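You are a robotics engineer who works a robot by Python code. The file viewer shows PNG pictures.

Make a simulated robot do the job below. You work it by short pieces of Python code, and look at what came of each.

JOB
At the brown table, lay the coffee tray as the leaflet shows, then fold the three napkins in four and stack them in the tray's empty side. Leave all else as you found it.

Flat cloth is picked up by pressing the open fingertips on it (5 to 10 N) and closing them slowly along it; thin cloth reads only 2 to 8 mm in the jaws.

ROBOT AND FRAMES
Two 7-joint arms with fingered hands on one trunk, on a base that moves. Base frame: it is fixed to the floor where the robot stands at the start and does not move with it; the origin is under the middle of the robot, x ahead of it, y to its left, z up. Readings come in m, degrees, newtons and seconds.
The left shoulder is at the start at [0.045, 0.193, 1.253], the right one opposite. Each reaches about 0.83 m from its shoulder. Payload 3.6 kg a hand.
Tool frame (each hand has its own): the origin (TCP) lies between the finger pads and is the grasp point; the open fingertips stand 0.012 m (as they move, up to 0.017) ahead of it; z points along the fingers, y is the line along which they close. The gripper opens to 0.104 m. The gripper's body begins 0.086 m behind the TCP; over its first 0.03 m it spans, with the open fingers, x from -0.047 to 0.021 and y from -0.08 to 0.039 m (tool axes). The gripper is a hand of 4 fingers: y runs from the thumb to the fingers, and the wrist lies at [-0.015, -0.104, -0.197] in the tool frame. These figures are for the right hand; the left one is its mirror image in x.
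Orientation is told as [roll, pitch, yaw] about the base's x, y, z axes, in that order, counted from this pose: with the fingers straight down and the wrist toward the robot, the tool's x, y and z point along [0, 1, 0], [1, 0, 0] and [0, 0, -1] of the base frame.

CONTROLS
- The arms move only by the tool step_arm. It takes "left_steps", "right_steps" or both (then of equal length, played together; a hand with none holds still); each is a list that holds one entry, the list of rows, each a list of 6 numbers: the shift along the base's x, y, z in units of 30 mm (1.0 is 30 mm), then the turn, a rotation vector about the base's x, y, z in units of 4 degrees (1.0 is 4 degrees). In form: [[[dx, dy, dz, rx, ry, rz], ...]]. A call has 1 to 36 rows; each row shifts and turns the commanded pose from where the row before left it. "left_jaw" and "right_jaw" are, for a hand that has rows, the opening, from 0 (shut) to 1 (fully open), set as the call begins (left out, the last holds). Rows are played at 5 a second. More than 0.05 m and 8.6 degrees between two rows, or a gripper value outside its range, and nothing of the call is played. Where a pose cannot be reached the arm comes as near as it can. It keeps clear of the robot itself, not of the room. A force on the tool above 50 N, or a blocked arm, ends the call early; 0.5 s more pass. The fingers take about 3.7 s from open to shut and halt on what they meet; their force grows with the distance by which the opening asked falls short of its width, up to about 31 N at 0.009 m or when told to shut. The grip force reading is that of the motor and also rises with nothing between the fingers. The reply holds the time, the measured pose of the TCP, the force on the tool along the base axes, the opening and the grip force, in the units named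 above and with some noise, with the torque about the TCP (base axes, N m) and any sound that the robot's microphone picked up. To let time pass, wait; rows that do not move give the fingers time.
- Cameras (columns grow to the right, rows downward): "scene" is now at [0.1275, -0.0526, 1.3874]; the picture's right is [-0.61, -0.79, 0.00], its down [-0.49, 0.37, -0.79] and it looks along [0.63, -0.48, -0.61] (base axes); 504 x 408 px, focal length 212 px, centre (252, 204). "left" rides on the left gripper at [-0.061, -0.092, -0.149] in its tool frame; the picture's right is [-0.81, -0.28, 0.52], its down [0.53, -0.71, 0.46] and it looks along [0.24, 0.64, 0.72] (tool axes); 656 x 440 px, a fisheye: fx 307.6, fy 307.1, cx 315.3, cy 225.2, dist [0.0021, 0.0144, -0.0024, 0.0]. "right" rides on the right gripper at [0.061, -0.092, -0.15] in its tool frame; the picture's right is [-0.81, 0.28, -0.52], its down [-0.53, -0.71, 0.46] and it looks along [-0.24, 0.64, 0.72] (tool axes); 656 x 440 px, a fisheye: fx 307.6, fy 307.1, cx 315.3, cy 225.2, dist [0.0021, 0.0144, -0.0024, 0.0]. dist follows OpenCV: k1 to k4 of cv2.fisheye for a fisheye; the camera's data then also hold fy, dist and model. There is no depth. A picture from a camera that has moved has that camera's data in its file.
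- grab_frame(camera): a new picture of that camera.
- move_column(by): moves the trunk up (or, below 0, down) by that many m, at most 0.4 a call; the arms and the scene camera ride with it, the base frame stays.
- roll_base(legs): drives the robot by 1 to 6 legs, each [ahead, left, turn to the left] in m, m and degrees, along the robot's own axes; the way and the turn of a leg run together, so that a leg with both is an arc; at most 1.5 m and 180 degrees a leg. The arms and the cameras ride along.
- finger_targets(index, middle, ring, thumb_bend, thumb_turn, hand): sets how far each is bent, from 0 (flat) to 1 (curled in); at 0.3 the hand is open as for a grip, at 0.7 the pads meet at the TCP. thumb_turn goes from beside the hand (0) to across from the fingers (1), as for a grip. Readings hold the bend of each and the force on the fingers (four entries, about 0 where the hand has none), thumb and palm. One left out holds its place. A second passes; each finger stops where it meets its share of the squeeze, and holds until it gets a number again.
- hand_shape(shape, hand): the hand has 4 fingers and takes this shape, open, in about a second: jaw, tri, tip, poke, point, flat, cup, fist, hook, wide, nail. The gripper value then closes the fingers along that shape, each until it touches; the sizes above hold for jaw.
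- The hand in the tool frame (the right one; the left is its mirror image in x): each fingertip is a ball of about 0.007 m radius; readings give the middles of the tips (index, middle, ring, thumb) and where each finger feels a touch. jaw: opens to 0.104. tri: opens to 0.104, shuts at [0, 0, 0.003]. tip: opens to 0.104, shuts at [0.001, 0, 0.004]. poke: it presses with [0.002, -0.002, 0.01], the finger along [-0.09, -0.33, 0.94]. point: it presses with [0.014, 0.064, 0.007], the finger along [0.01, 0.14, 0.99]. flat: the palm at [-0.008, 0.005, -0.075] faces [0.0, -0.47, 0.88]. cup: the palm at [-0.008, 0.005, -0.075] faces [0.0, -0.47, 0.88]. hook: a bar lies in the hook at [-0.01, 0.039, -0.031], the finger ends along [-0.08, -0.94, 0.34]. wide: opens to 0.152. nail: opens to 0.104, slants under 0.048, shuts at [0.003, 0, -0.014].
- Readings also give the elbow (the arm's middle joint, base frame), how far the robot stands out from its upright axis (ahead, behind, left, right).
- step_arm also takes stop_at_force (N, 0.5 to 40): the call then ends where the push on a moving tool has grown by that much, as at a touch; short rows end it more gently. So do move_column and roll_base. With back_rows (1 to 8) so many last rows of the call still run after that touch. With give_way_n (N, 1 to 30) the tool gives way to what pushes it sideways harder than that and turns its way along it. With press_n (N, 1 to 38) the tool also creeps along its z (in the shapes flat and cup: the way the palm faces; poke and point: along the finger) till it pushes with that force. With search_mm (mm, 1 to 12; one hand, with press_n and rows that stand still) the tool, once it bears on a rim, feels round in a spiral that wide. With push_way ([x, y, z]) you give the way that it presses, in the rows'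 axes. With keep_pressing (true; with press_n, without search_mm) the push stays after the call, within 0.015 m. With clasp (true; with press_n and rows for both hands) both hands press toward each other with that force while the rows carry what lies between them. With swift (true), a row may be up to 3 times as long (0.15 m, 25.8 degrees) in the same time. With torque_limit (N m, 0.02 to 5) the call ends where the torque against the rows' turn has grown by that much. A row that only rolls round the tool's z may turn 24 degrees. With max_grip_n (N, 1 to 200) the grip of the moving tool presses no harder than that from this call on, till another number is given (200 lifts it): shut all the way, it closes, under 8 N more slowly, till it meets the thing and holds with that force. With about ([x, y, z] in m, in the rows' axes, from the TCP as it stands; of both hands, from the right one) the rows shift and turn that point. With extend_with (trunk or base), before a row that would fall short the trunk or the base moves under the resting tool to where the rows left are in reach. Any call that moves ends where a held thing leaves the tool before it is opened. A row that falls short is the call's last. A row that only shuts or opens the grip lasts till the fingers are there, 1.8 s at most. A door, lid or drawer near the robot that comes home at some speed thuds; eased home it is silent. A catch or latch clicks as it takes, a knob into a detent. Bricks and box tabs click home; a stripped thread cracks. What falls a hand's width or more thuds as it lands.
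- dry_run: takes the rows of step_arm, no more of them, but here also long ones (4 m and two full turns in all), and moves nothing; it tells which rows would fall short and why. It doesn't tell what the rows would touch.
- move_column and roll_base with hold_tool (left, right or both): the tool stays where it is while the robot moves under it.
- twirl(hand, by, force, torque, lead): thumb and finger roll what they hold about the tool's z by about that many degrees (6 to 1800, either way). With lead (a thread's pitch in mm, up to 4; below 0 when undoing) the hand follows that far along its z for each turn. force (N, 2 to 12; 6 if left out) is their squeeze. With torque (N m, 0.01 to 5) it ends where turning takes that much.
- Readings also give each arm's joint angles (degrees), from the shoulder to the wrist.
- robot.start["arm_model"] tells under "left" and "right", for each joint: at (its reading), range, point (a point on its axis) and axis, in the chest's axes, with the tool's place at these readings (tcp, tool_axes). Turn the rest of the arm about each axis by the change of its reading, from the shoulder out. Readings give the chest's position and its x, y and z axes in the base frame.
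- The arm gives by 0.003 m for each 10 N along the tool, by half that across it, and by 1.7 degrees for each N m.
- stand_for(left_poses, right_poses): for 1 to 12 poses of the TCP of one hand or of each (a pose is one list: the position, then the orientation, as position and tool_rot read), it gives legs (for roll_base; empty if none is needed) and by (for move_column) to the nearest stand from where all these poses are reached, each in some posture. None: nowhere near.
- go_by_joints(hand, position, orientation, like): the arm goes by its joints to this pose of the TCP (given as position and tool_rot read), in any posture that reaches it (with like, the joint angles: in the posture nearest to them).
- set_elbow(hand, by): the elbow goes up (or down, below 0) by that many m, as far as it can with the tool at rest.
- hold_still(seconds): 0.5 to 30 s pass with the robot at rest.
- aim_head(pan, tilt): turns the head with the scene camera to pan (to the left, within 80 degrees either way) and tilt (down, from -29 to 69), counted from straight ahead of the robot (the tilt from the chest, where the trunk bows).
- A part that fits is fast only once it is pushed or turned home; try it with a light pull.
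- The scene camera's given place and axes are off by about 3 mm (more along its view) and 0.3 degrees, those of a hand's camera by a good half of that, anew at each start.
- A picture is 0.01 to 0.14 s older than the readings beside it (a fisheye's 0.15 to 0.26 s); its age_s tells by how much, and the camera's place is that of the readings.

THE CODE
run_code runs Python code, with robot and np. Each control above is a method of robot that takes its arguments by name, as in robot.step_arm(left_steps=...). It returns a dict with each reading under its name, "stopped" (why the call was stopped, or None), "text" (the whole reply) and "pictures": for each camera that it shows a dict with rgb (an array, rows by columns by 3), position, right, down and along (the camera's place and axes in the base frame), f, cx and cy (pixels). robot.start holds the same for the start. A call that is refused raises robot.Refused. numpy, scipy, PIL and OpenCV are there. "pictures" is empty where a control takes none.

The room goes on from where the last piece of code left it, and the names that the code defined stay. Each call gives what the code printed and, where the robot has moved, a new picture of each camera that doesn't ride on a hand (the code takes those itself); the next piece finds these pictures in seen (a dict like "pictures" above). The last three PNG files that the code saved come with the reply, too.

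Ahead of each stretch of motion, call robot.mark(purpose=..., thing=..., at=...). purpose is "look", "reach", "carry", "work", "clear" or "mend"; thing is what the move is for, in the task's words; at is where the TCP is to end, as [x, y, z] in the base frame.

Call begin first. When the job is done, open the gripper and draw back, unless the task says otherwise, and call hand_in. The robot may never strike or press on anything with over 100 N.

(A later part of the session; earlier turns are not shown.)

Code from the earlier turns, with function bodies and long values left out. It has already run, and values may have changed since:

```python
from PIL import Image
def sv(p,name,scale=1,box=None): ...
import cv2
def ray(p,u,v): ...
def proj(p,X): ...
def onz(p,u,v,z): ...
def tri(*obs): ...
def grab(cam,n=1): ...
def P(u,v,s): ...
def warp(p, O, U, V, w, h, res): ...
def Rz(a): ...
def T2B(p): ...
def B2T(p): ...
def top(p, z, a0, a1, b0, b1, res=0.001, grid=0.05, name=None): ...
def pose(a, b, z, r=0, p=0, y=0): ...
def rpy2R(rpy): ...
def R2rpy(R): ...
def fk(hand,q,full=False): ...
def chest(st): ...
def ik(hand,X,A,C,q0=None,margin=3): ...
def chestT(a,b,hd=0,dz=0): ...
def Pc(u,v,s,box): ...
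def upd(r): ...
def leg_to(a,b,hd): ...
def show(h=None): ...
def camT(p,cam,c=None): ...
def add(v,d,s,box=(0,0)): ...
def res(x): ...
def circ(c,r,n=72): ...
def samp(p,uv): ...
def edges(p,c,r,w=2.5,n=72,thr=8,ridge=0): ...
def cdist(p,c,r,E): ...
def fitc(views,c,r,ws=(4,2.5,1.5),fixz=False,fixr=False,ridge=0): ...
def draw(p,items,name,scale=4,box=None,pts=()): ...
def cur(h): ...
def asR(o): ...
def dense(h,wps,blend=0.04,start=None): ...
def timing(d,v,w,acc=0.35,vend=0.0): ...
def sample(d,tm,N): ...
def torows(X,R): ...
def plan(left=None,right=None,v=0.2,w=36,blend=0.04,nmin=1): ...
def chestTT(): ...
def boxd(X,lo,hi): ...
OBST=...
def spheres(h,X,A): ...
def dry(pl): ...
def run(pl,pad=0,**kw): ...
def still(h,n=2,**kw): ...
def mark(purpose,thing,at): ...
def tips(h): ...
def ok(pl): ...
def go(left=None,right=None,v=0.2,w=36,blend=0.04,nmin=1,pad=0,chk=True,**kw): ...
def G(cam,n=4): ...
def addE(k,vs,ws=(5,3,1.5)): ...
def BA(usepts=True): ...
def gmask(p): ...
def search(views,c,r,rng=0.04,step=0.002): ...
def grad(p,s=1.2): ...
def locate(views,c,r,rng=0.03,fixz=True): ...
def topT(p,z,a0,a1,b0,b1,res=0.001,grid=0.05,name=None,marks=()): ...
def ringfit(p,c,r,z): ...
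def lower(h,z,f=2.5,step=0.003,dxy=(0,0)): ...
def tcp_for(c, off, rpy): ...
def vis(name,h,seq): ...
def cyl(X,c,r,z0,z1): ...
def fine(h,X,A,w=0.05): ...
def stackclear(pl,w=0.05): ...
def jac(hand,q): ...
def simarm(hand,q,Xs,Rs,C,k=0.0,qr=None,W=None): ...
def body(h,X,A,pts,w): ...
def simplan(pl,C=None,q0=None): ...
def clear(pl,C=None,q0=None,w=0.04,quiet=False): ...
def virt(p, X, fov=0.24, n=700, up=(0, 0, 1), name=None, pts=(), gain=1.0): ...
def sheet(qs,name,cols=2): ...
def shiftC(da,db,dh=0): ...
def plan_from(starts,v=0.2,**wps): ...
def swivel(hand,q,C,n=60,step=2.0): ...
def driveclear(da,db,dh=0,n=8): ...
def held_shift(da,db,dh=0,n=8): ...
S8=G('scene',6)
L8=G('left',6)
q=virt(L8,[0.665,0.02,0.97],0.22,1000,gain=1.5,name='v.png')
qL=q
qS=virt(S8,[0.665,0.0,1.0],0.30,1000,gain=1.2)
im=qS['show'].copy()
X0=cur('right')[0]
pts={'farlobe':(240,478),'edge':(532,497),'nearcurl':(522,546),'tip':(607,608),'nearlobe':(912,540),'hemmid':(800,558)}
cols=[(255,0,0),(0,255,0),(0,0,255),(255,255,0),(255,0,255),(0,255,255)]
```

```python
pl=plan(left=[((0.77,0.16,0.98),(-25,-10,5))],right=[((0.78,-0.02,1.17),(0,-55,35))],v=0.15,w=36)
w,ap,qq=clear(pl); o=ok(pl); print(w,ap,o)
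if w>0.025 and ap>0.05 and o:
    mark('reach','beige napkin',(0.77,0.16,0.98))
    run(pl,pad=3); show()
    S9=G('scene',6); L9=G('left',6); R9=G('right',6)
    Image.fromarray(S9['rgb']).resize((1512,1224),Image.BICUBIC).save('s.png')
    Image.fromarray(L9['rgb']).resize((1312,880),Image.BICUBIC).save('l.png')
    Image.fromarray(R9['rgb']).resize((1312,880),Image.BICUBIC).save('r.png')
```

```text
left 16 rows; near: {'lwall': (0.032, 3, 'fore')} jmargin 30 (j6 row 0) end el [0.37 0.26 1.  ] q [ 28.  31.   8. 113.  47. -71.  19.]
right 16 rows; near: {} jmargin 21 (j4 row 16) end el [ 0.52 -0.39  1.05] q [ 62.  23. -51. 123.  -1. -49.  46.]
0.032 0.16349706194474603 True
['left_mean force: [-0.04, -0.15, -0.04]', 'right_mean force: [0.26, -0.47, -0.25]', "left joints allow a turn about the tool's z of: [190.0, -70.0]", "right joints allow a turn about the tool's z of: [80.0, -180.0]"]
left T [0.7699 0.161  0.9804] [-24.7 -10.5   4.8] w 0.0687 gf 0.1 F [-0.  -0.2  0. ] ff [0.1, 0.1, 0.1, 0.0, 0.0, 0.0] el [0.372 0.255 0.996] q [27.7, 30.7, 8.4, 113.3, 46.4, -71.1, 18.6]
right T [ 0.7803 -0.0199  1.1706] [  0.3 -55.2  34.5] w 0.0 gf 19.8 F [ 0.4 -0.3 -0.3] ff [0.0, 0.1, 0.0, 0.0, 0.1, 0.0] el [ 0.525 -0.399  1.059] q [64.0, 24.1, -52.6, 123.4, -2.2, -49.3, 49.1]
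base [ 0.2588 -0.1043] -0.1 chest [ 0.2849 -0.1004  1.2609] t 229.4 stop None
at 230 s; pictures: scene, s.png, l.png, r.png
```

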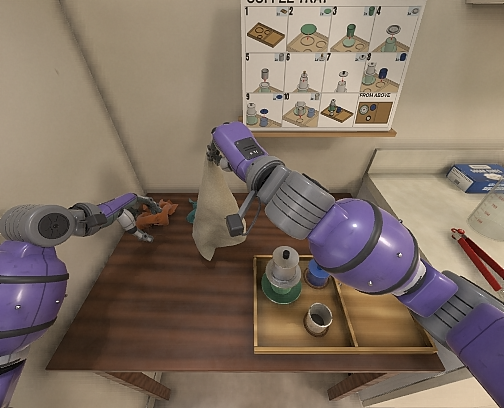

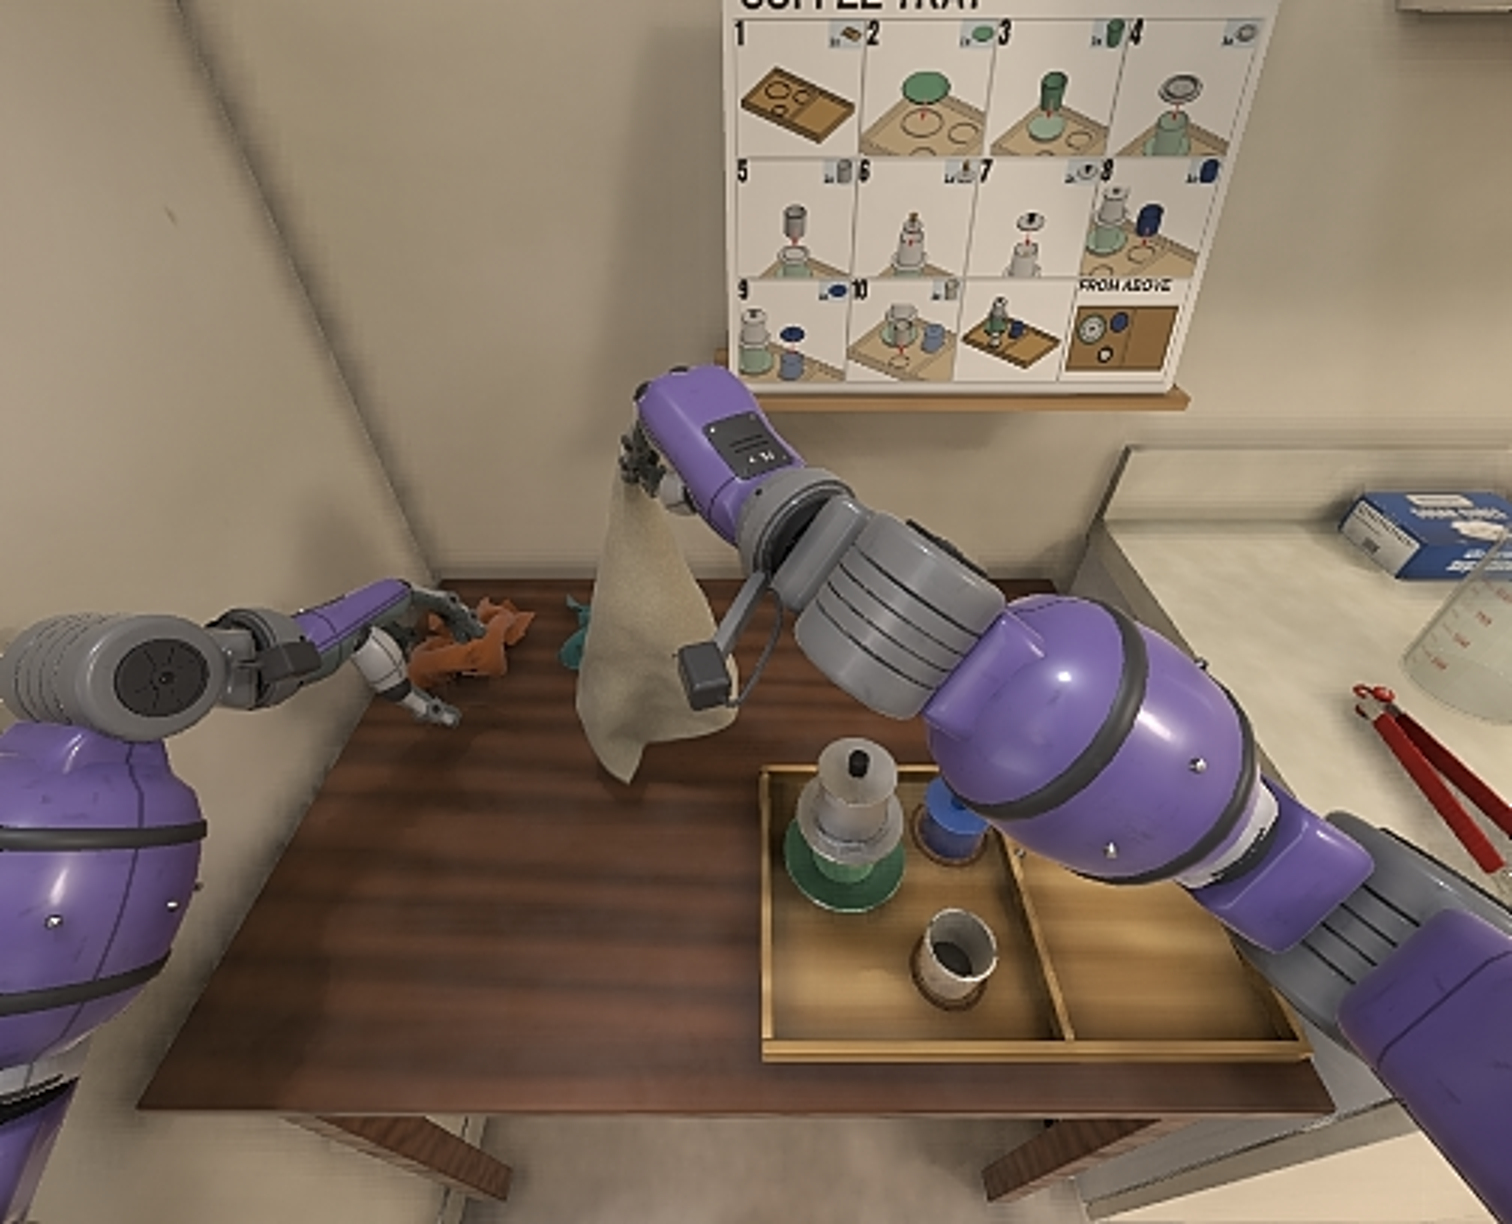

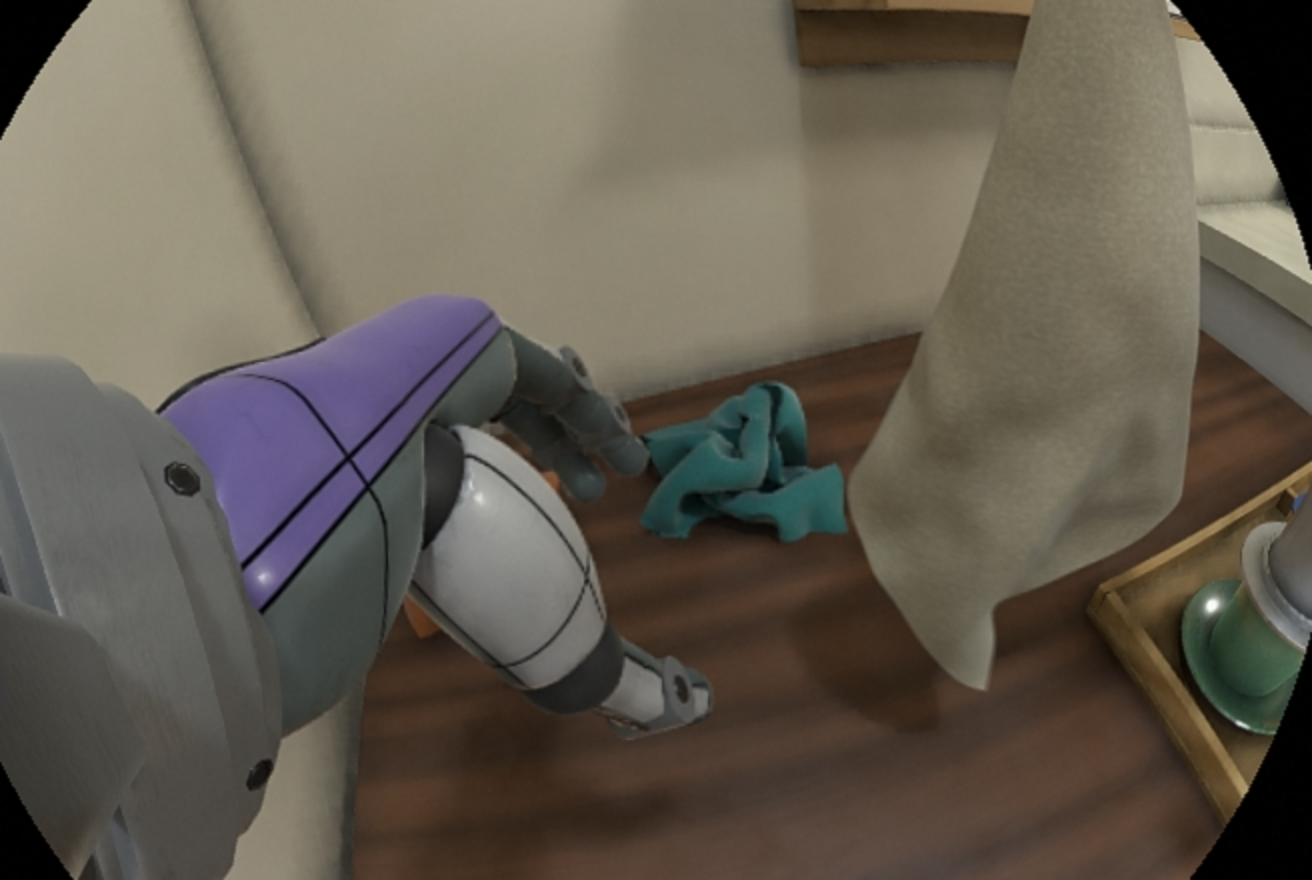

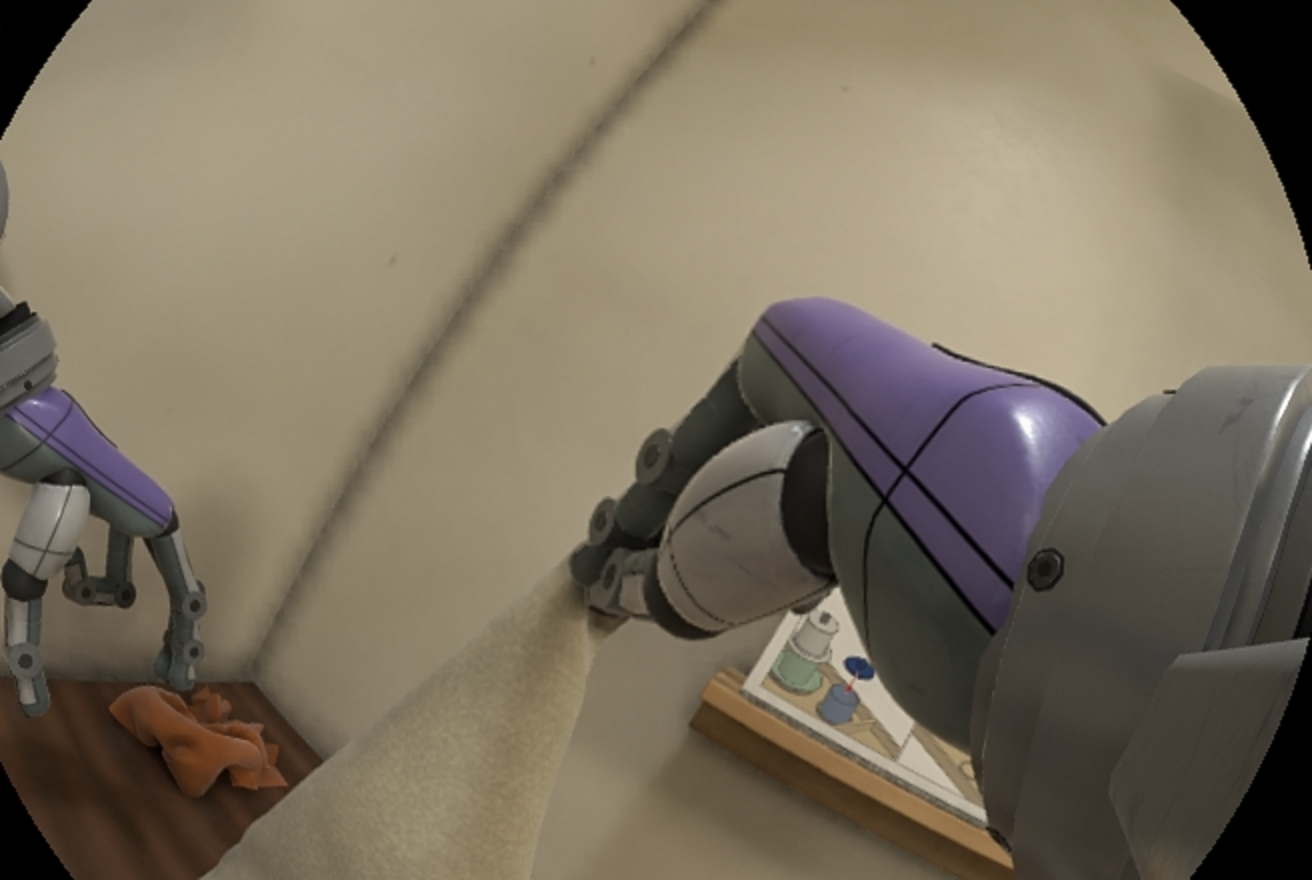

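```python
def snap(n=6,save=True,cams='slr'):
    S,L,R=G('scene',n),G('left',n),G('right',n)
    if save:
        if 's' in cams: Image.fromarray(S['rgb']).resize((1512,1224),Image.BICUBIC).save('s.png')
        if 'l' in cams: Image.fromarray(L['rgb']).resize((1312,880),Image.BICUBIC).save('l.png')
        if 'r' in cams: Image.fromarray(R['rgb']).resize((1312,880),Image.BICUBIC).save('r.png')
    return S,L,R
S9,L9,R9=snap(save=False)
for nm,s,l in (('lobe',(577,708),(849,490)),('tip',(628,784),(986,688)),('rlobe',(738,718),(1180,500)),('kink',(646,745),(996,604))):
    X,e=tri((S9,*P(*s,3)),(L9,*P(*l,2))); print(nm,X.round(3),e,np.linalg.norm(X-cur('right')[0]).round(3))
c=[0.78,0.02,0.97]
a=virt(S9,c,0.28,700);b=virt(L9,c,0.28,700);d=virt(R9,c,0.28,700)
sheet([a,b,d],'v.png',2)
```

```text
lobe [0.79  0.07  0.937] [0.0199, 0.0199] 0.25
tip [0.736 0.023 0.865] [0.0028, 0.0028] 0.312
rlobe [ 0.752 -0.08   0.937] [0.0016, 0.0016] 0.243
kink [0.764 0.008 0.887] [0.0026, 0.0026] 0.286
at 230 s; pictures: v.png
```

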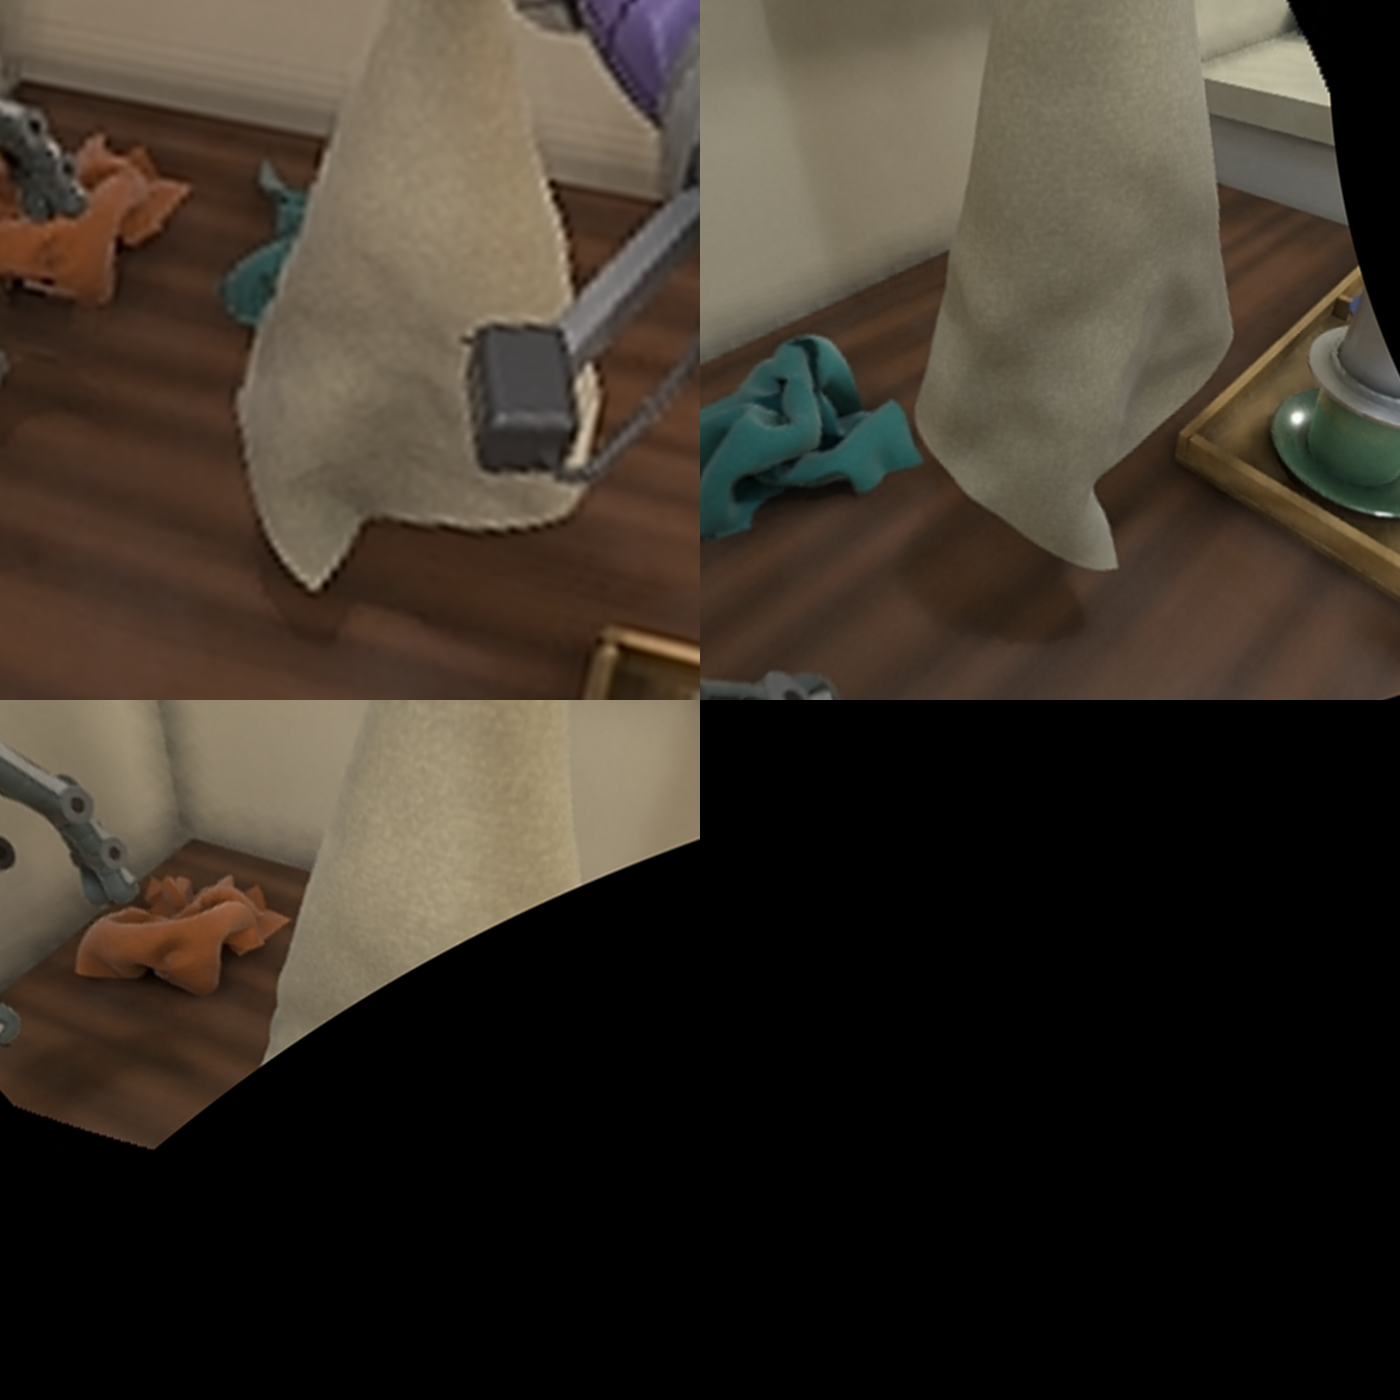

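```python
im=topT(L9,0.801,0.66,0.92,-0.10,0.16,res=0.0003,grid=0.02,marks=[(0.736,0.023),(0.764,0.008),(0.78,-0.02)])
Image.fromarray(np.clip(im*1.8,0,255).astype(np.uint8)).save('v.png')
X0=cur('right')[0]
def ondist(p,u,v,X0,r):
    o,d=ray(p,u,v); w=o-X0; b=w@d; c=w@w-r*r; D=b*b-c
    if D<0: return None
    return [(o+d*t).round(3) for t in (-b-np.sqrt(D),-b+np.sqrt(D))]
for nm,p,uv in (('L lobe',b,(216,412)),('L hem1',b,(226,450)),('L hem2',b,(272,499)),('S lobe',a,(238,400)),('S hem',a,(250,490))):
    print(nm,[ (r,ondist(p,*uv,X0,r)) for r in (0.225,0.24,0.255,0.27)])
```

```text
L lobe [(0.225, [array([0.648, 0.156, 1.125]), array([0.792, 0.077, 0.968])]), (0.24, [array([0.63 , 0.166, 1.144]), array([0.809, 0.068, 0.949])]), (0.255, [array([0.615, 0.174, 1.161]), array([0.825, 0.059, 0.932])]), (0.27, [array([0.601, 0.182, 1.176]), array([0.839, 0.051, 0.917])])]
L hem1 [(0.225, [array([0.648, 0.156, 1.125]), array([0.77 , 0.088, 0.973])]), (0.24, [array([0.63 , 0.166, 1.147]), array([0.788, 0.078, 0.952])]), (0.255, [array([0.615, 0.174, 1.166]), array([0.803, 0.07 , 0.933])]), (0.27, [array([0.601, 0.182, 1.183]), array([0.817, 0.062, 0.916])])]
L hem2 [(0.225, [array([0.648, 0.156, 1.126]), array([0.74 , 0.093, 0.98 ])]), (0.24, [array([0.631, 0.167, 1.151]), array([0.757, 0.082, 0.955])]), (0.255, [array([0.618, 0.177, 1.173]), array([0.77 , 0.073, 0.933])]), (0.27, [array([0.606, 0.185, 1.192]), array([0.782, 0.065, 0.914])])]
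S lobe [(0.225, [array([ 0.557, -0.029,  1.193]), array([0.748, 0.056, 0.961])]), (0.24, [array([ 0.544, -0.035,  1.209]), array([0.761, 0.062, 0.946])]), (0.255, [array([ 0.532, -0.04 ,  1.223]), array([0.773, 0.068, 0.931])]), (0.27, [array([ 0.52 , -0.046,  1.237]), array([0.785, 0.073, 0.917])])]
S hem [(0.225, [array([ 0.556, -0.031,  1.169]), array([0.704, 0.035, 0.966])]), (0.24, [array([ 0.542, -0.037,  1.188]), array([0.718, 0.041, 0.947])]), (0.255, [array([ 0.529, -0.043,  1.206]), array([0.731, 0.047, 0.929])]), (0.27, [array([ 0.517, -0.048,  1.222]), array([0.743, 0.052, 0.913])])]
at 230 s; pictures: v.png
```

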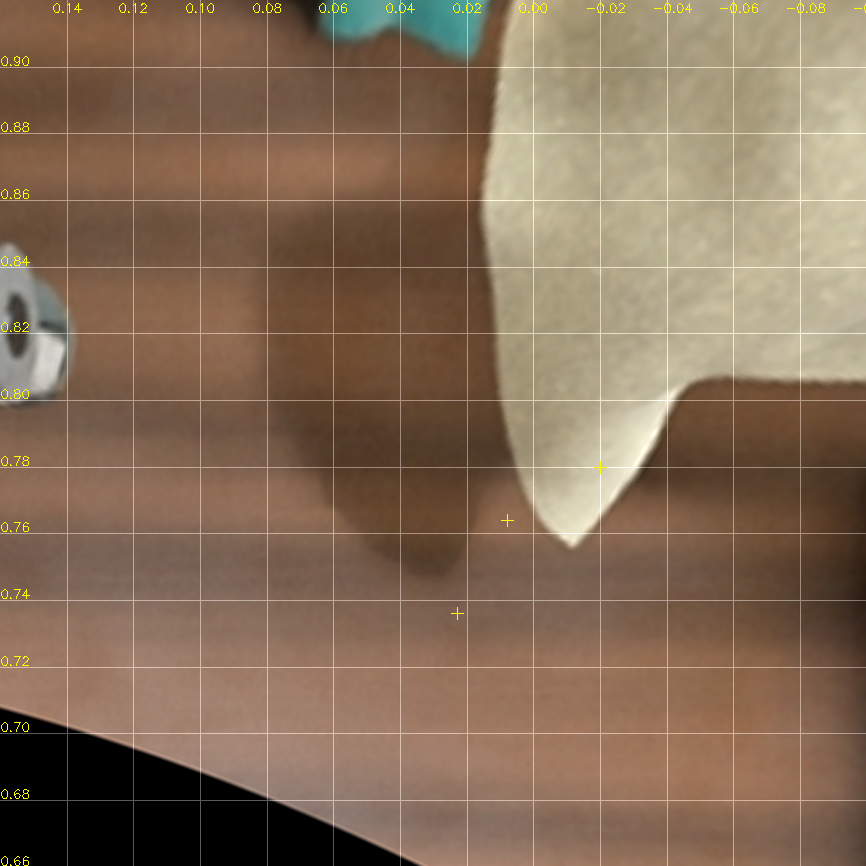

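```python
tg=(0.805,0.043,0.963); rp=(-30,-5,-20)
pl=plan(left=[((0.828,0.10,0.972),(-28,-6,-15),0.04),(tg,rp)],v=0.10,w=30)
w,ap,qq=clear(pl); o=ok(pl); print(w,ap,o)
if w>0.02 and ap>0.02 and o:
    mark('reach','beige napkin',tg)
    run(pl,pad=2,left_jaw=0.88); show('left')
    S10,L10,R10=snap(cams='sl'); print(tips('left'))
```

```text
left 9 rows; near: {} jmargin 31 (j4 row 0) end el [0.46 0.22 1.02] q [ 47.  25.  -9.  92.  61. -76.   2.]
0.065 0.1090106017840002 True
['left_mean force: [-0.15, -0.28, -0.13]', 'right_mean force: [0.21, -0.41, -0.27]', "left joints allow a turn about the tool's z of: [80.0, -160.0]"]
left T [0.8052 0.0424 0.9626] [-30.2  -5.  -20.1] w 0.0925 gf 0.1 F [-0.1 -0.2  0. ] ff [0.1, 0.0, 0.0, 0.1, 0.0, 0.0] el [0.463 0.219 1.016] q [46.9, 24.7, -8.6, 91.5, 61.1, -75.8, 1.7]
base [ 0.2588 -0.1043] -0.1 chest [ 0.2849 -0.1004  1.2609] t 232.6 stop None
[[0.8514 0.0153 0.9681]
 [0.8575 0.0297 0.9589]
 [0.8124 0.0923 0.9974]
 [0.7538 0.0592 0.9553]]
at 233 s; pictures: scene, s.png, l.png
```

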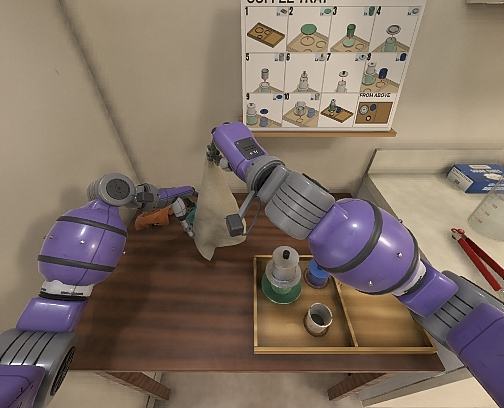

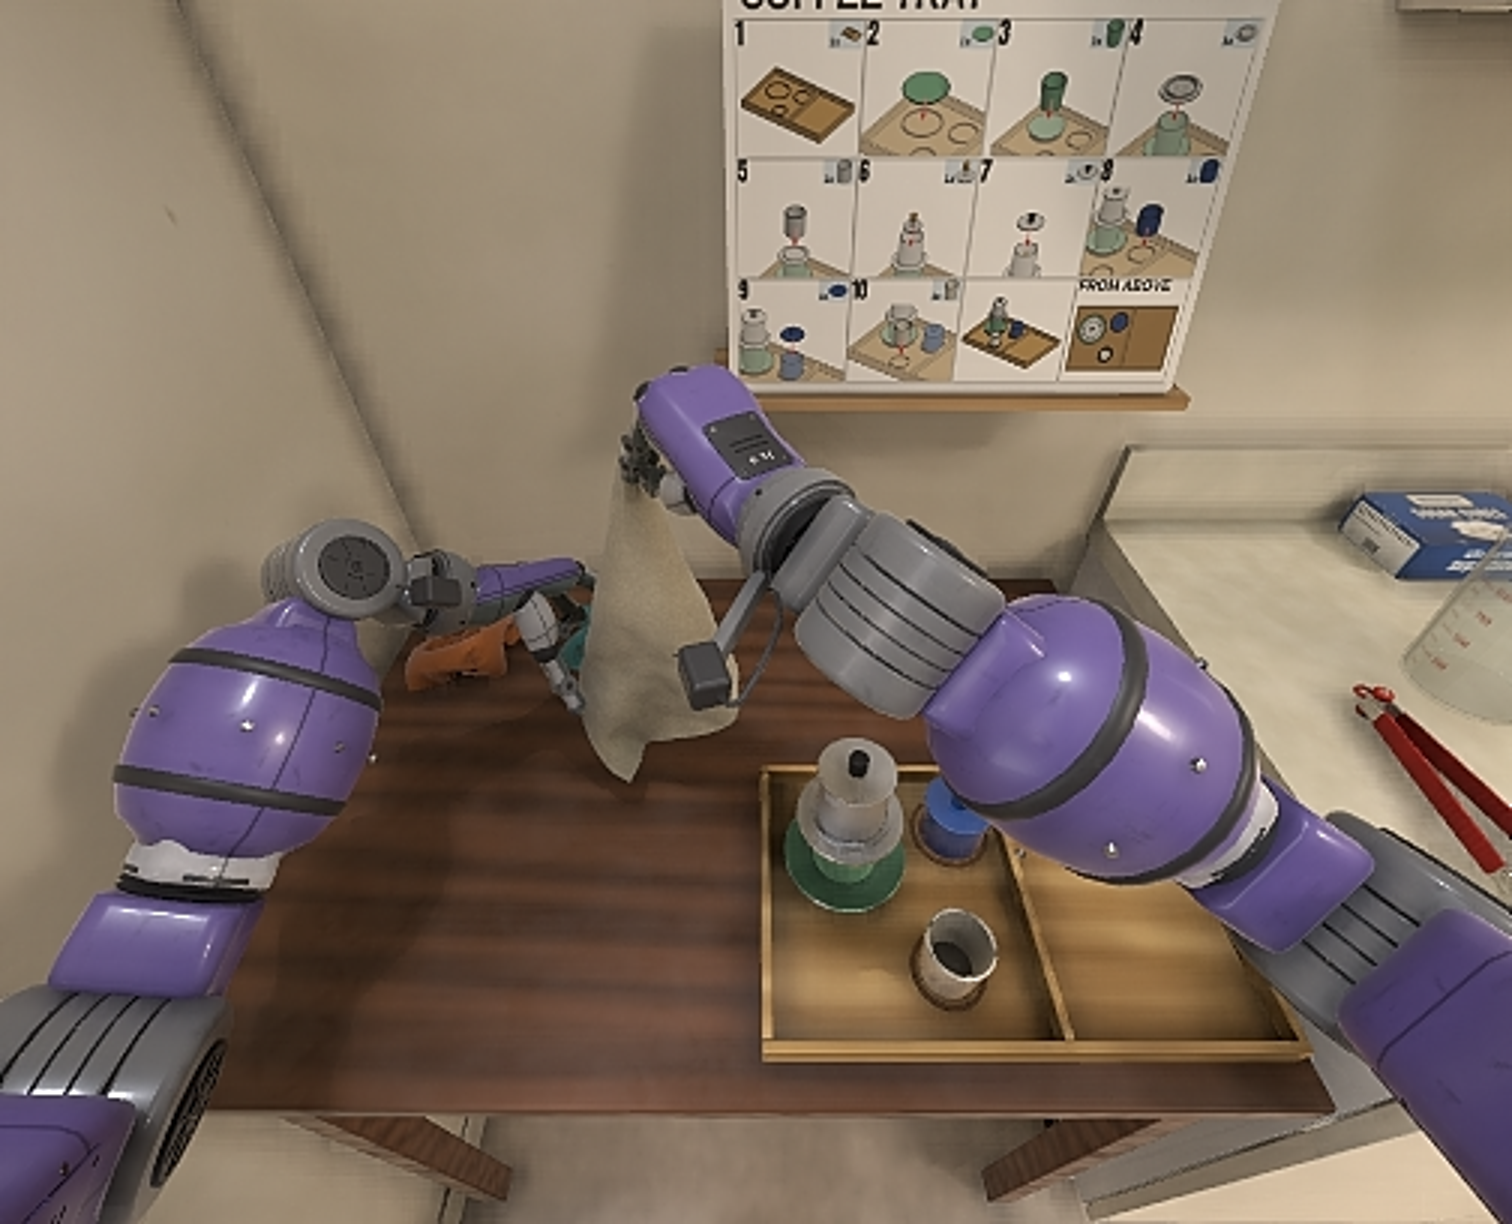

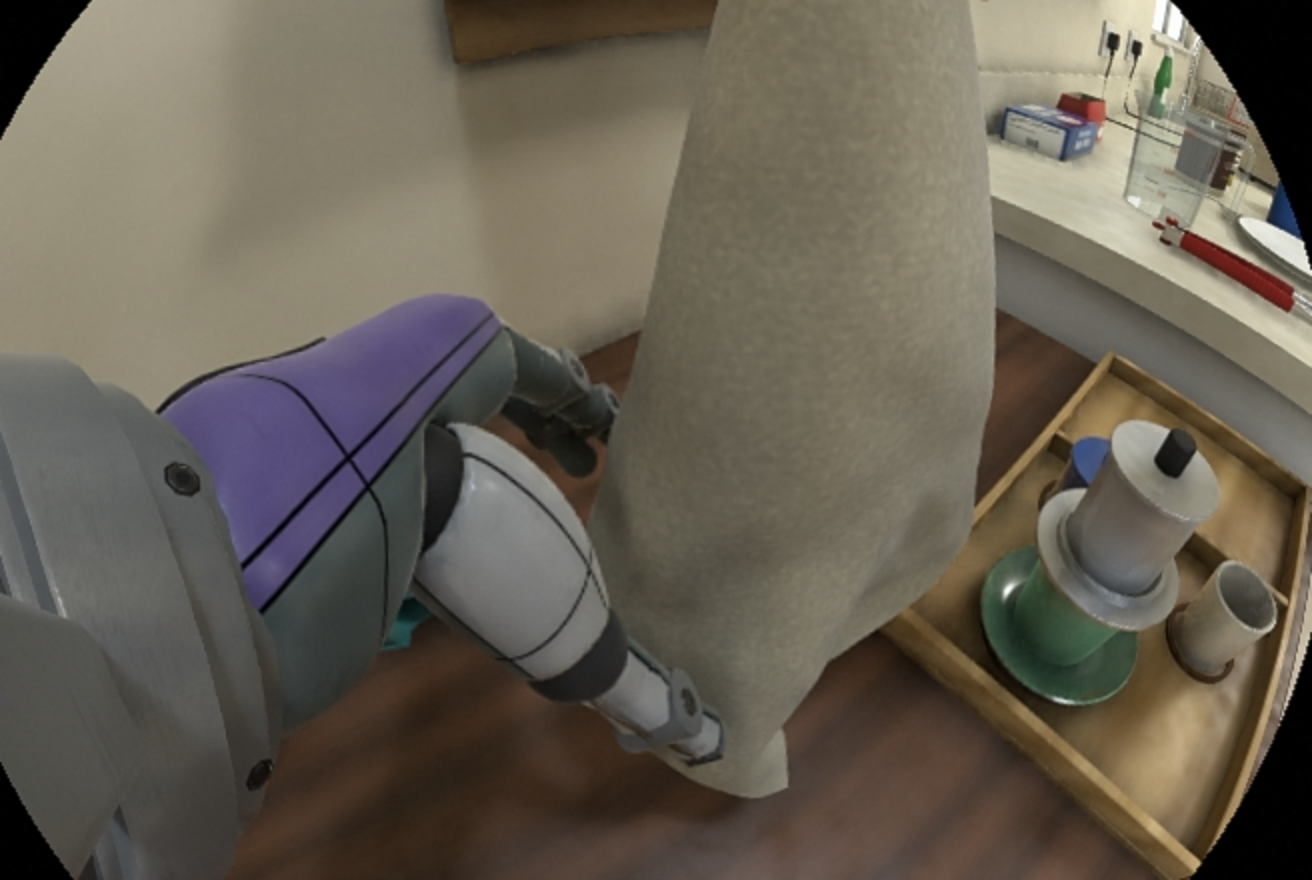

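```python
r=still('left',18,left_jaw=0,max_grip_n=20); show('left'); print(tips('left'))
S11,L11,R11=snap(cams='sl')
```

```text
['left_mean force: [-0.22, -0.25, -0.08]', 'right_mean force: [0.21, -0.4, -0.3]', "left joints allow a turn about the tool's z of: [80.0, -160.0]"] None
left T [0.8052 0.0428 0.9627] [-30.2  -4.9 -20.1] w 0.0 gf 19.9 F [-0.1 -0.3 -0.2] ff [0.1, 0.0, 0.0, 0.1, 0.0, 0.0] el [0.463 0.219 1.016] q [46.9, 24.7, -8.6, 91.4, 61.1, -75.8, 1.8]
base [ 0.2588 -0.1043] -0.1 chest [ 0.2849 -0.1004  1.2609] t 239.8 stop None
[[0.8041 0.0336 0.9634]
 [0.8081 0.0474 0.9536]
 [0.816  0.0979 1.0063]
 [0.7968 0.045  0.9592]]
at 240 s; pictures: scene, s.png, l.png
```

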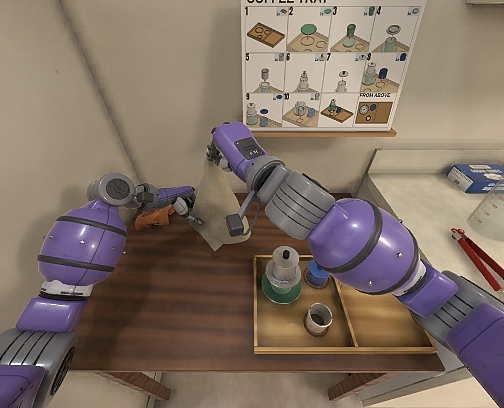

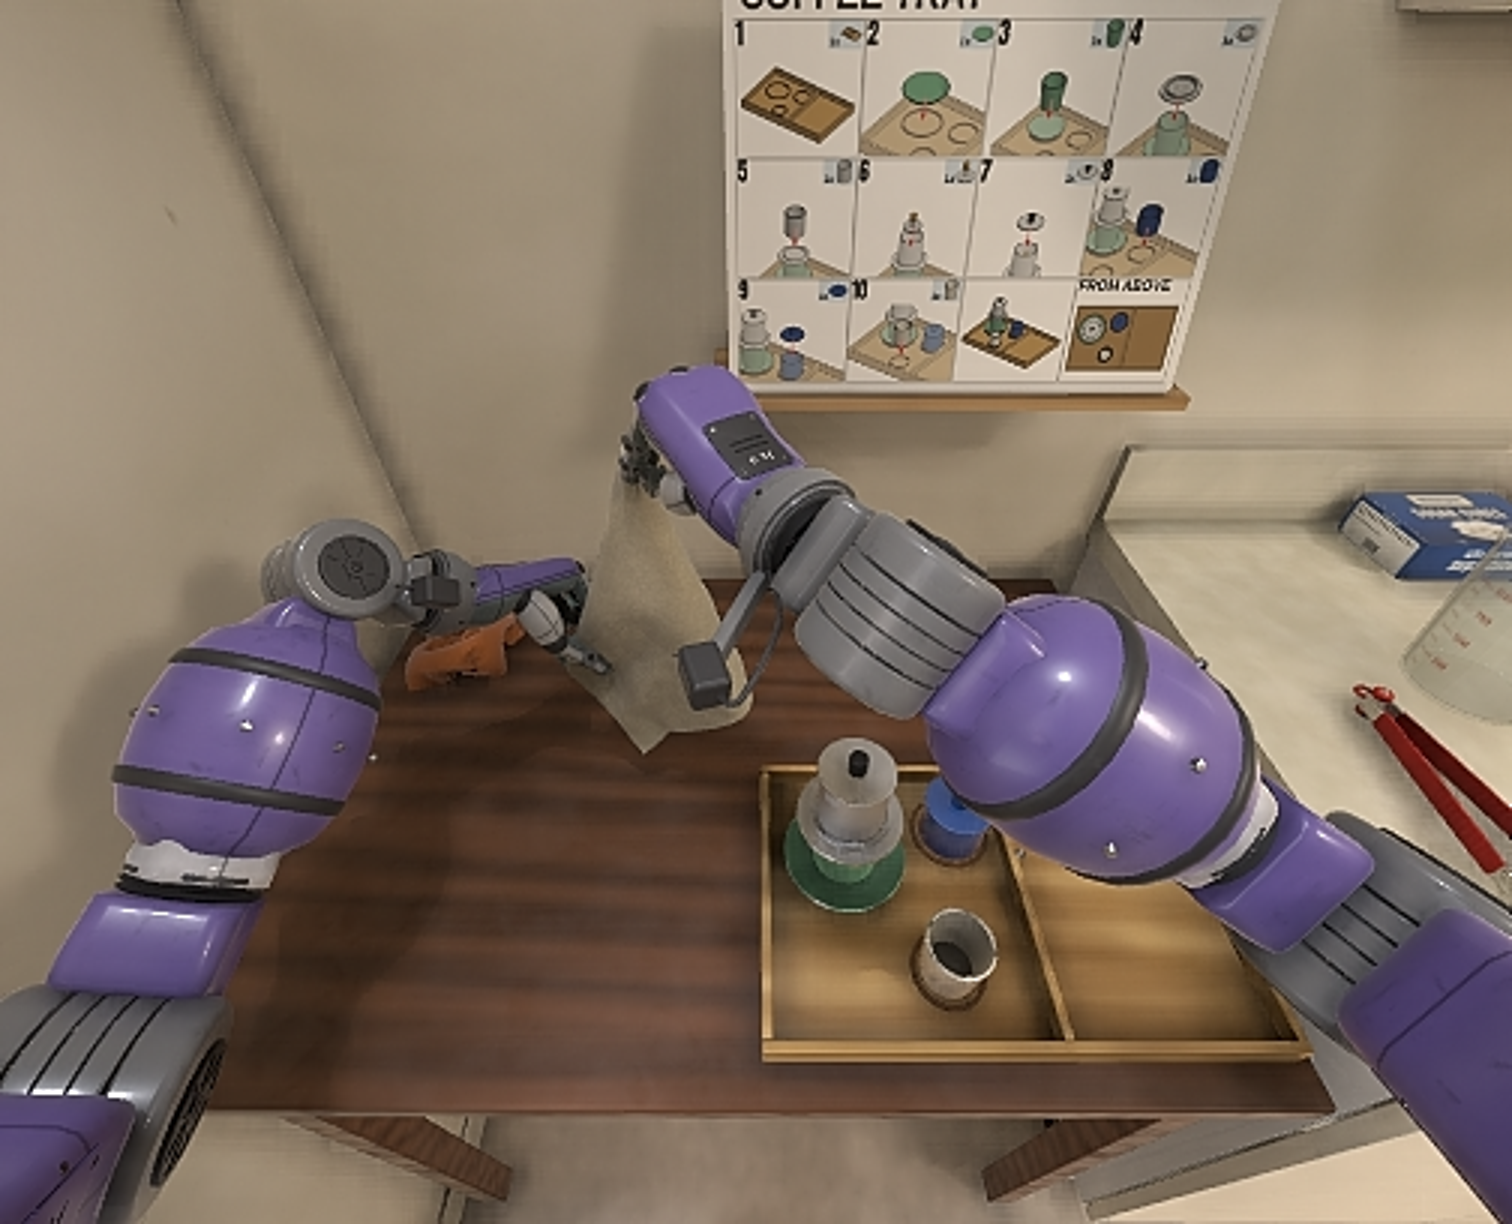

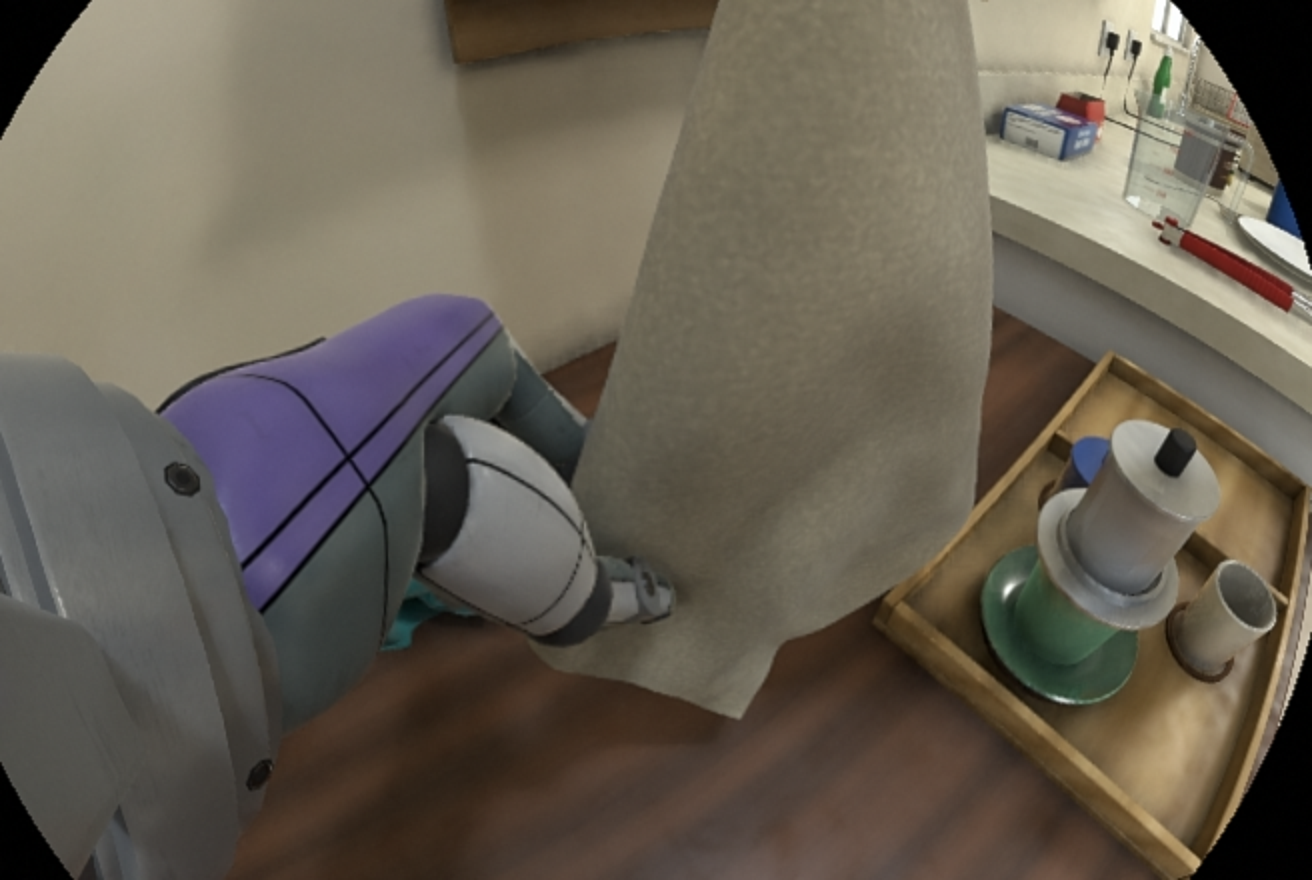

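```python
pl=plan(left=[((0.81,0.16,1.02),(-25,-10,-5))],right=[((0.80,-0.035,1.11),(0,-45,10))],v=0.12,w=30)
w,ap,qq=clear(pl); o=ok(pl); print(w,ap,o)
print(np.linalg.norm(pl['left'][0]-pl['right'][0],axis=1).round(3))
if w>0.02 and ap>0.02 and o:
    mark('work','beige napkin',(0.81,0.16,1.02))
    run(pl,pad=3); show()
    S12,L12,R12=snap()
```

```text
left 8 rows; near: {} jmargin 39 (j6 row 0) end el [0.43 0.27 1.03] q [ 43.  34.   3. 101.  58. -75.  10.]
right 8 rows; near: {} jmargin 21 (j4 row 1) end el [ 0.52 -0.32  1.03] q [ 59.  10. -56. 117. -22. -77.  51.]
0.046 0.10928789619206387 True
[0.219 0.214 0.205 0.199 0.197 0.2   0.207 0.212 0.215]
['left_mean force: [0.12, -0.46, -0.28]', 'right_mean force: [0.31, -0.21, -0.12]', "left joints allow a turn about the tool's z of: [110.0, -180.0]", "right joints allow a turn about the tool's z of: [60.0, -280.0]"]
left T [0.8102 0.1595 1.0203] [-25.   -9.9  -5.1] w 0.0 gf 20.4 F [ 0.3 -0.3 -0.3] ff [0.0, 0.0, 0.1, 0.0, 0.0, 0.1] el [0.435 0.267 1.03 ] q [42.8, 33.8, 3.3, 100.4, 57.3, -76.0, 9.2]
right T [ 0.7999 -0.0343  1.1103] [ -0.3 -45.   10.2] w 0.0 gf 20.0 F [ 0.4 -0.2  0. ] ff [0.0, 0.0, 0.0, 0.1, 0.0, 0.0] el [ 0.517 -0.322  1.026] q [58.9, 9.6, -55.1, 117.0, -22.5, -76.5, 50.6]
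base [ 0.2588 -0.1043] -0.1 chest [ 0.2849 -0.1005  1.2608] t 242.1 stop None
at 243 s; pictures: scene, s.png, l.png, r.png
```

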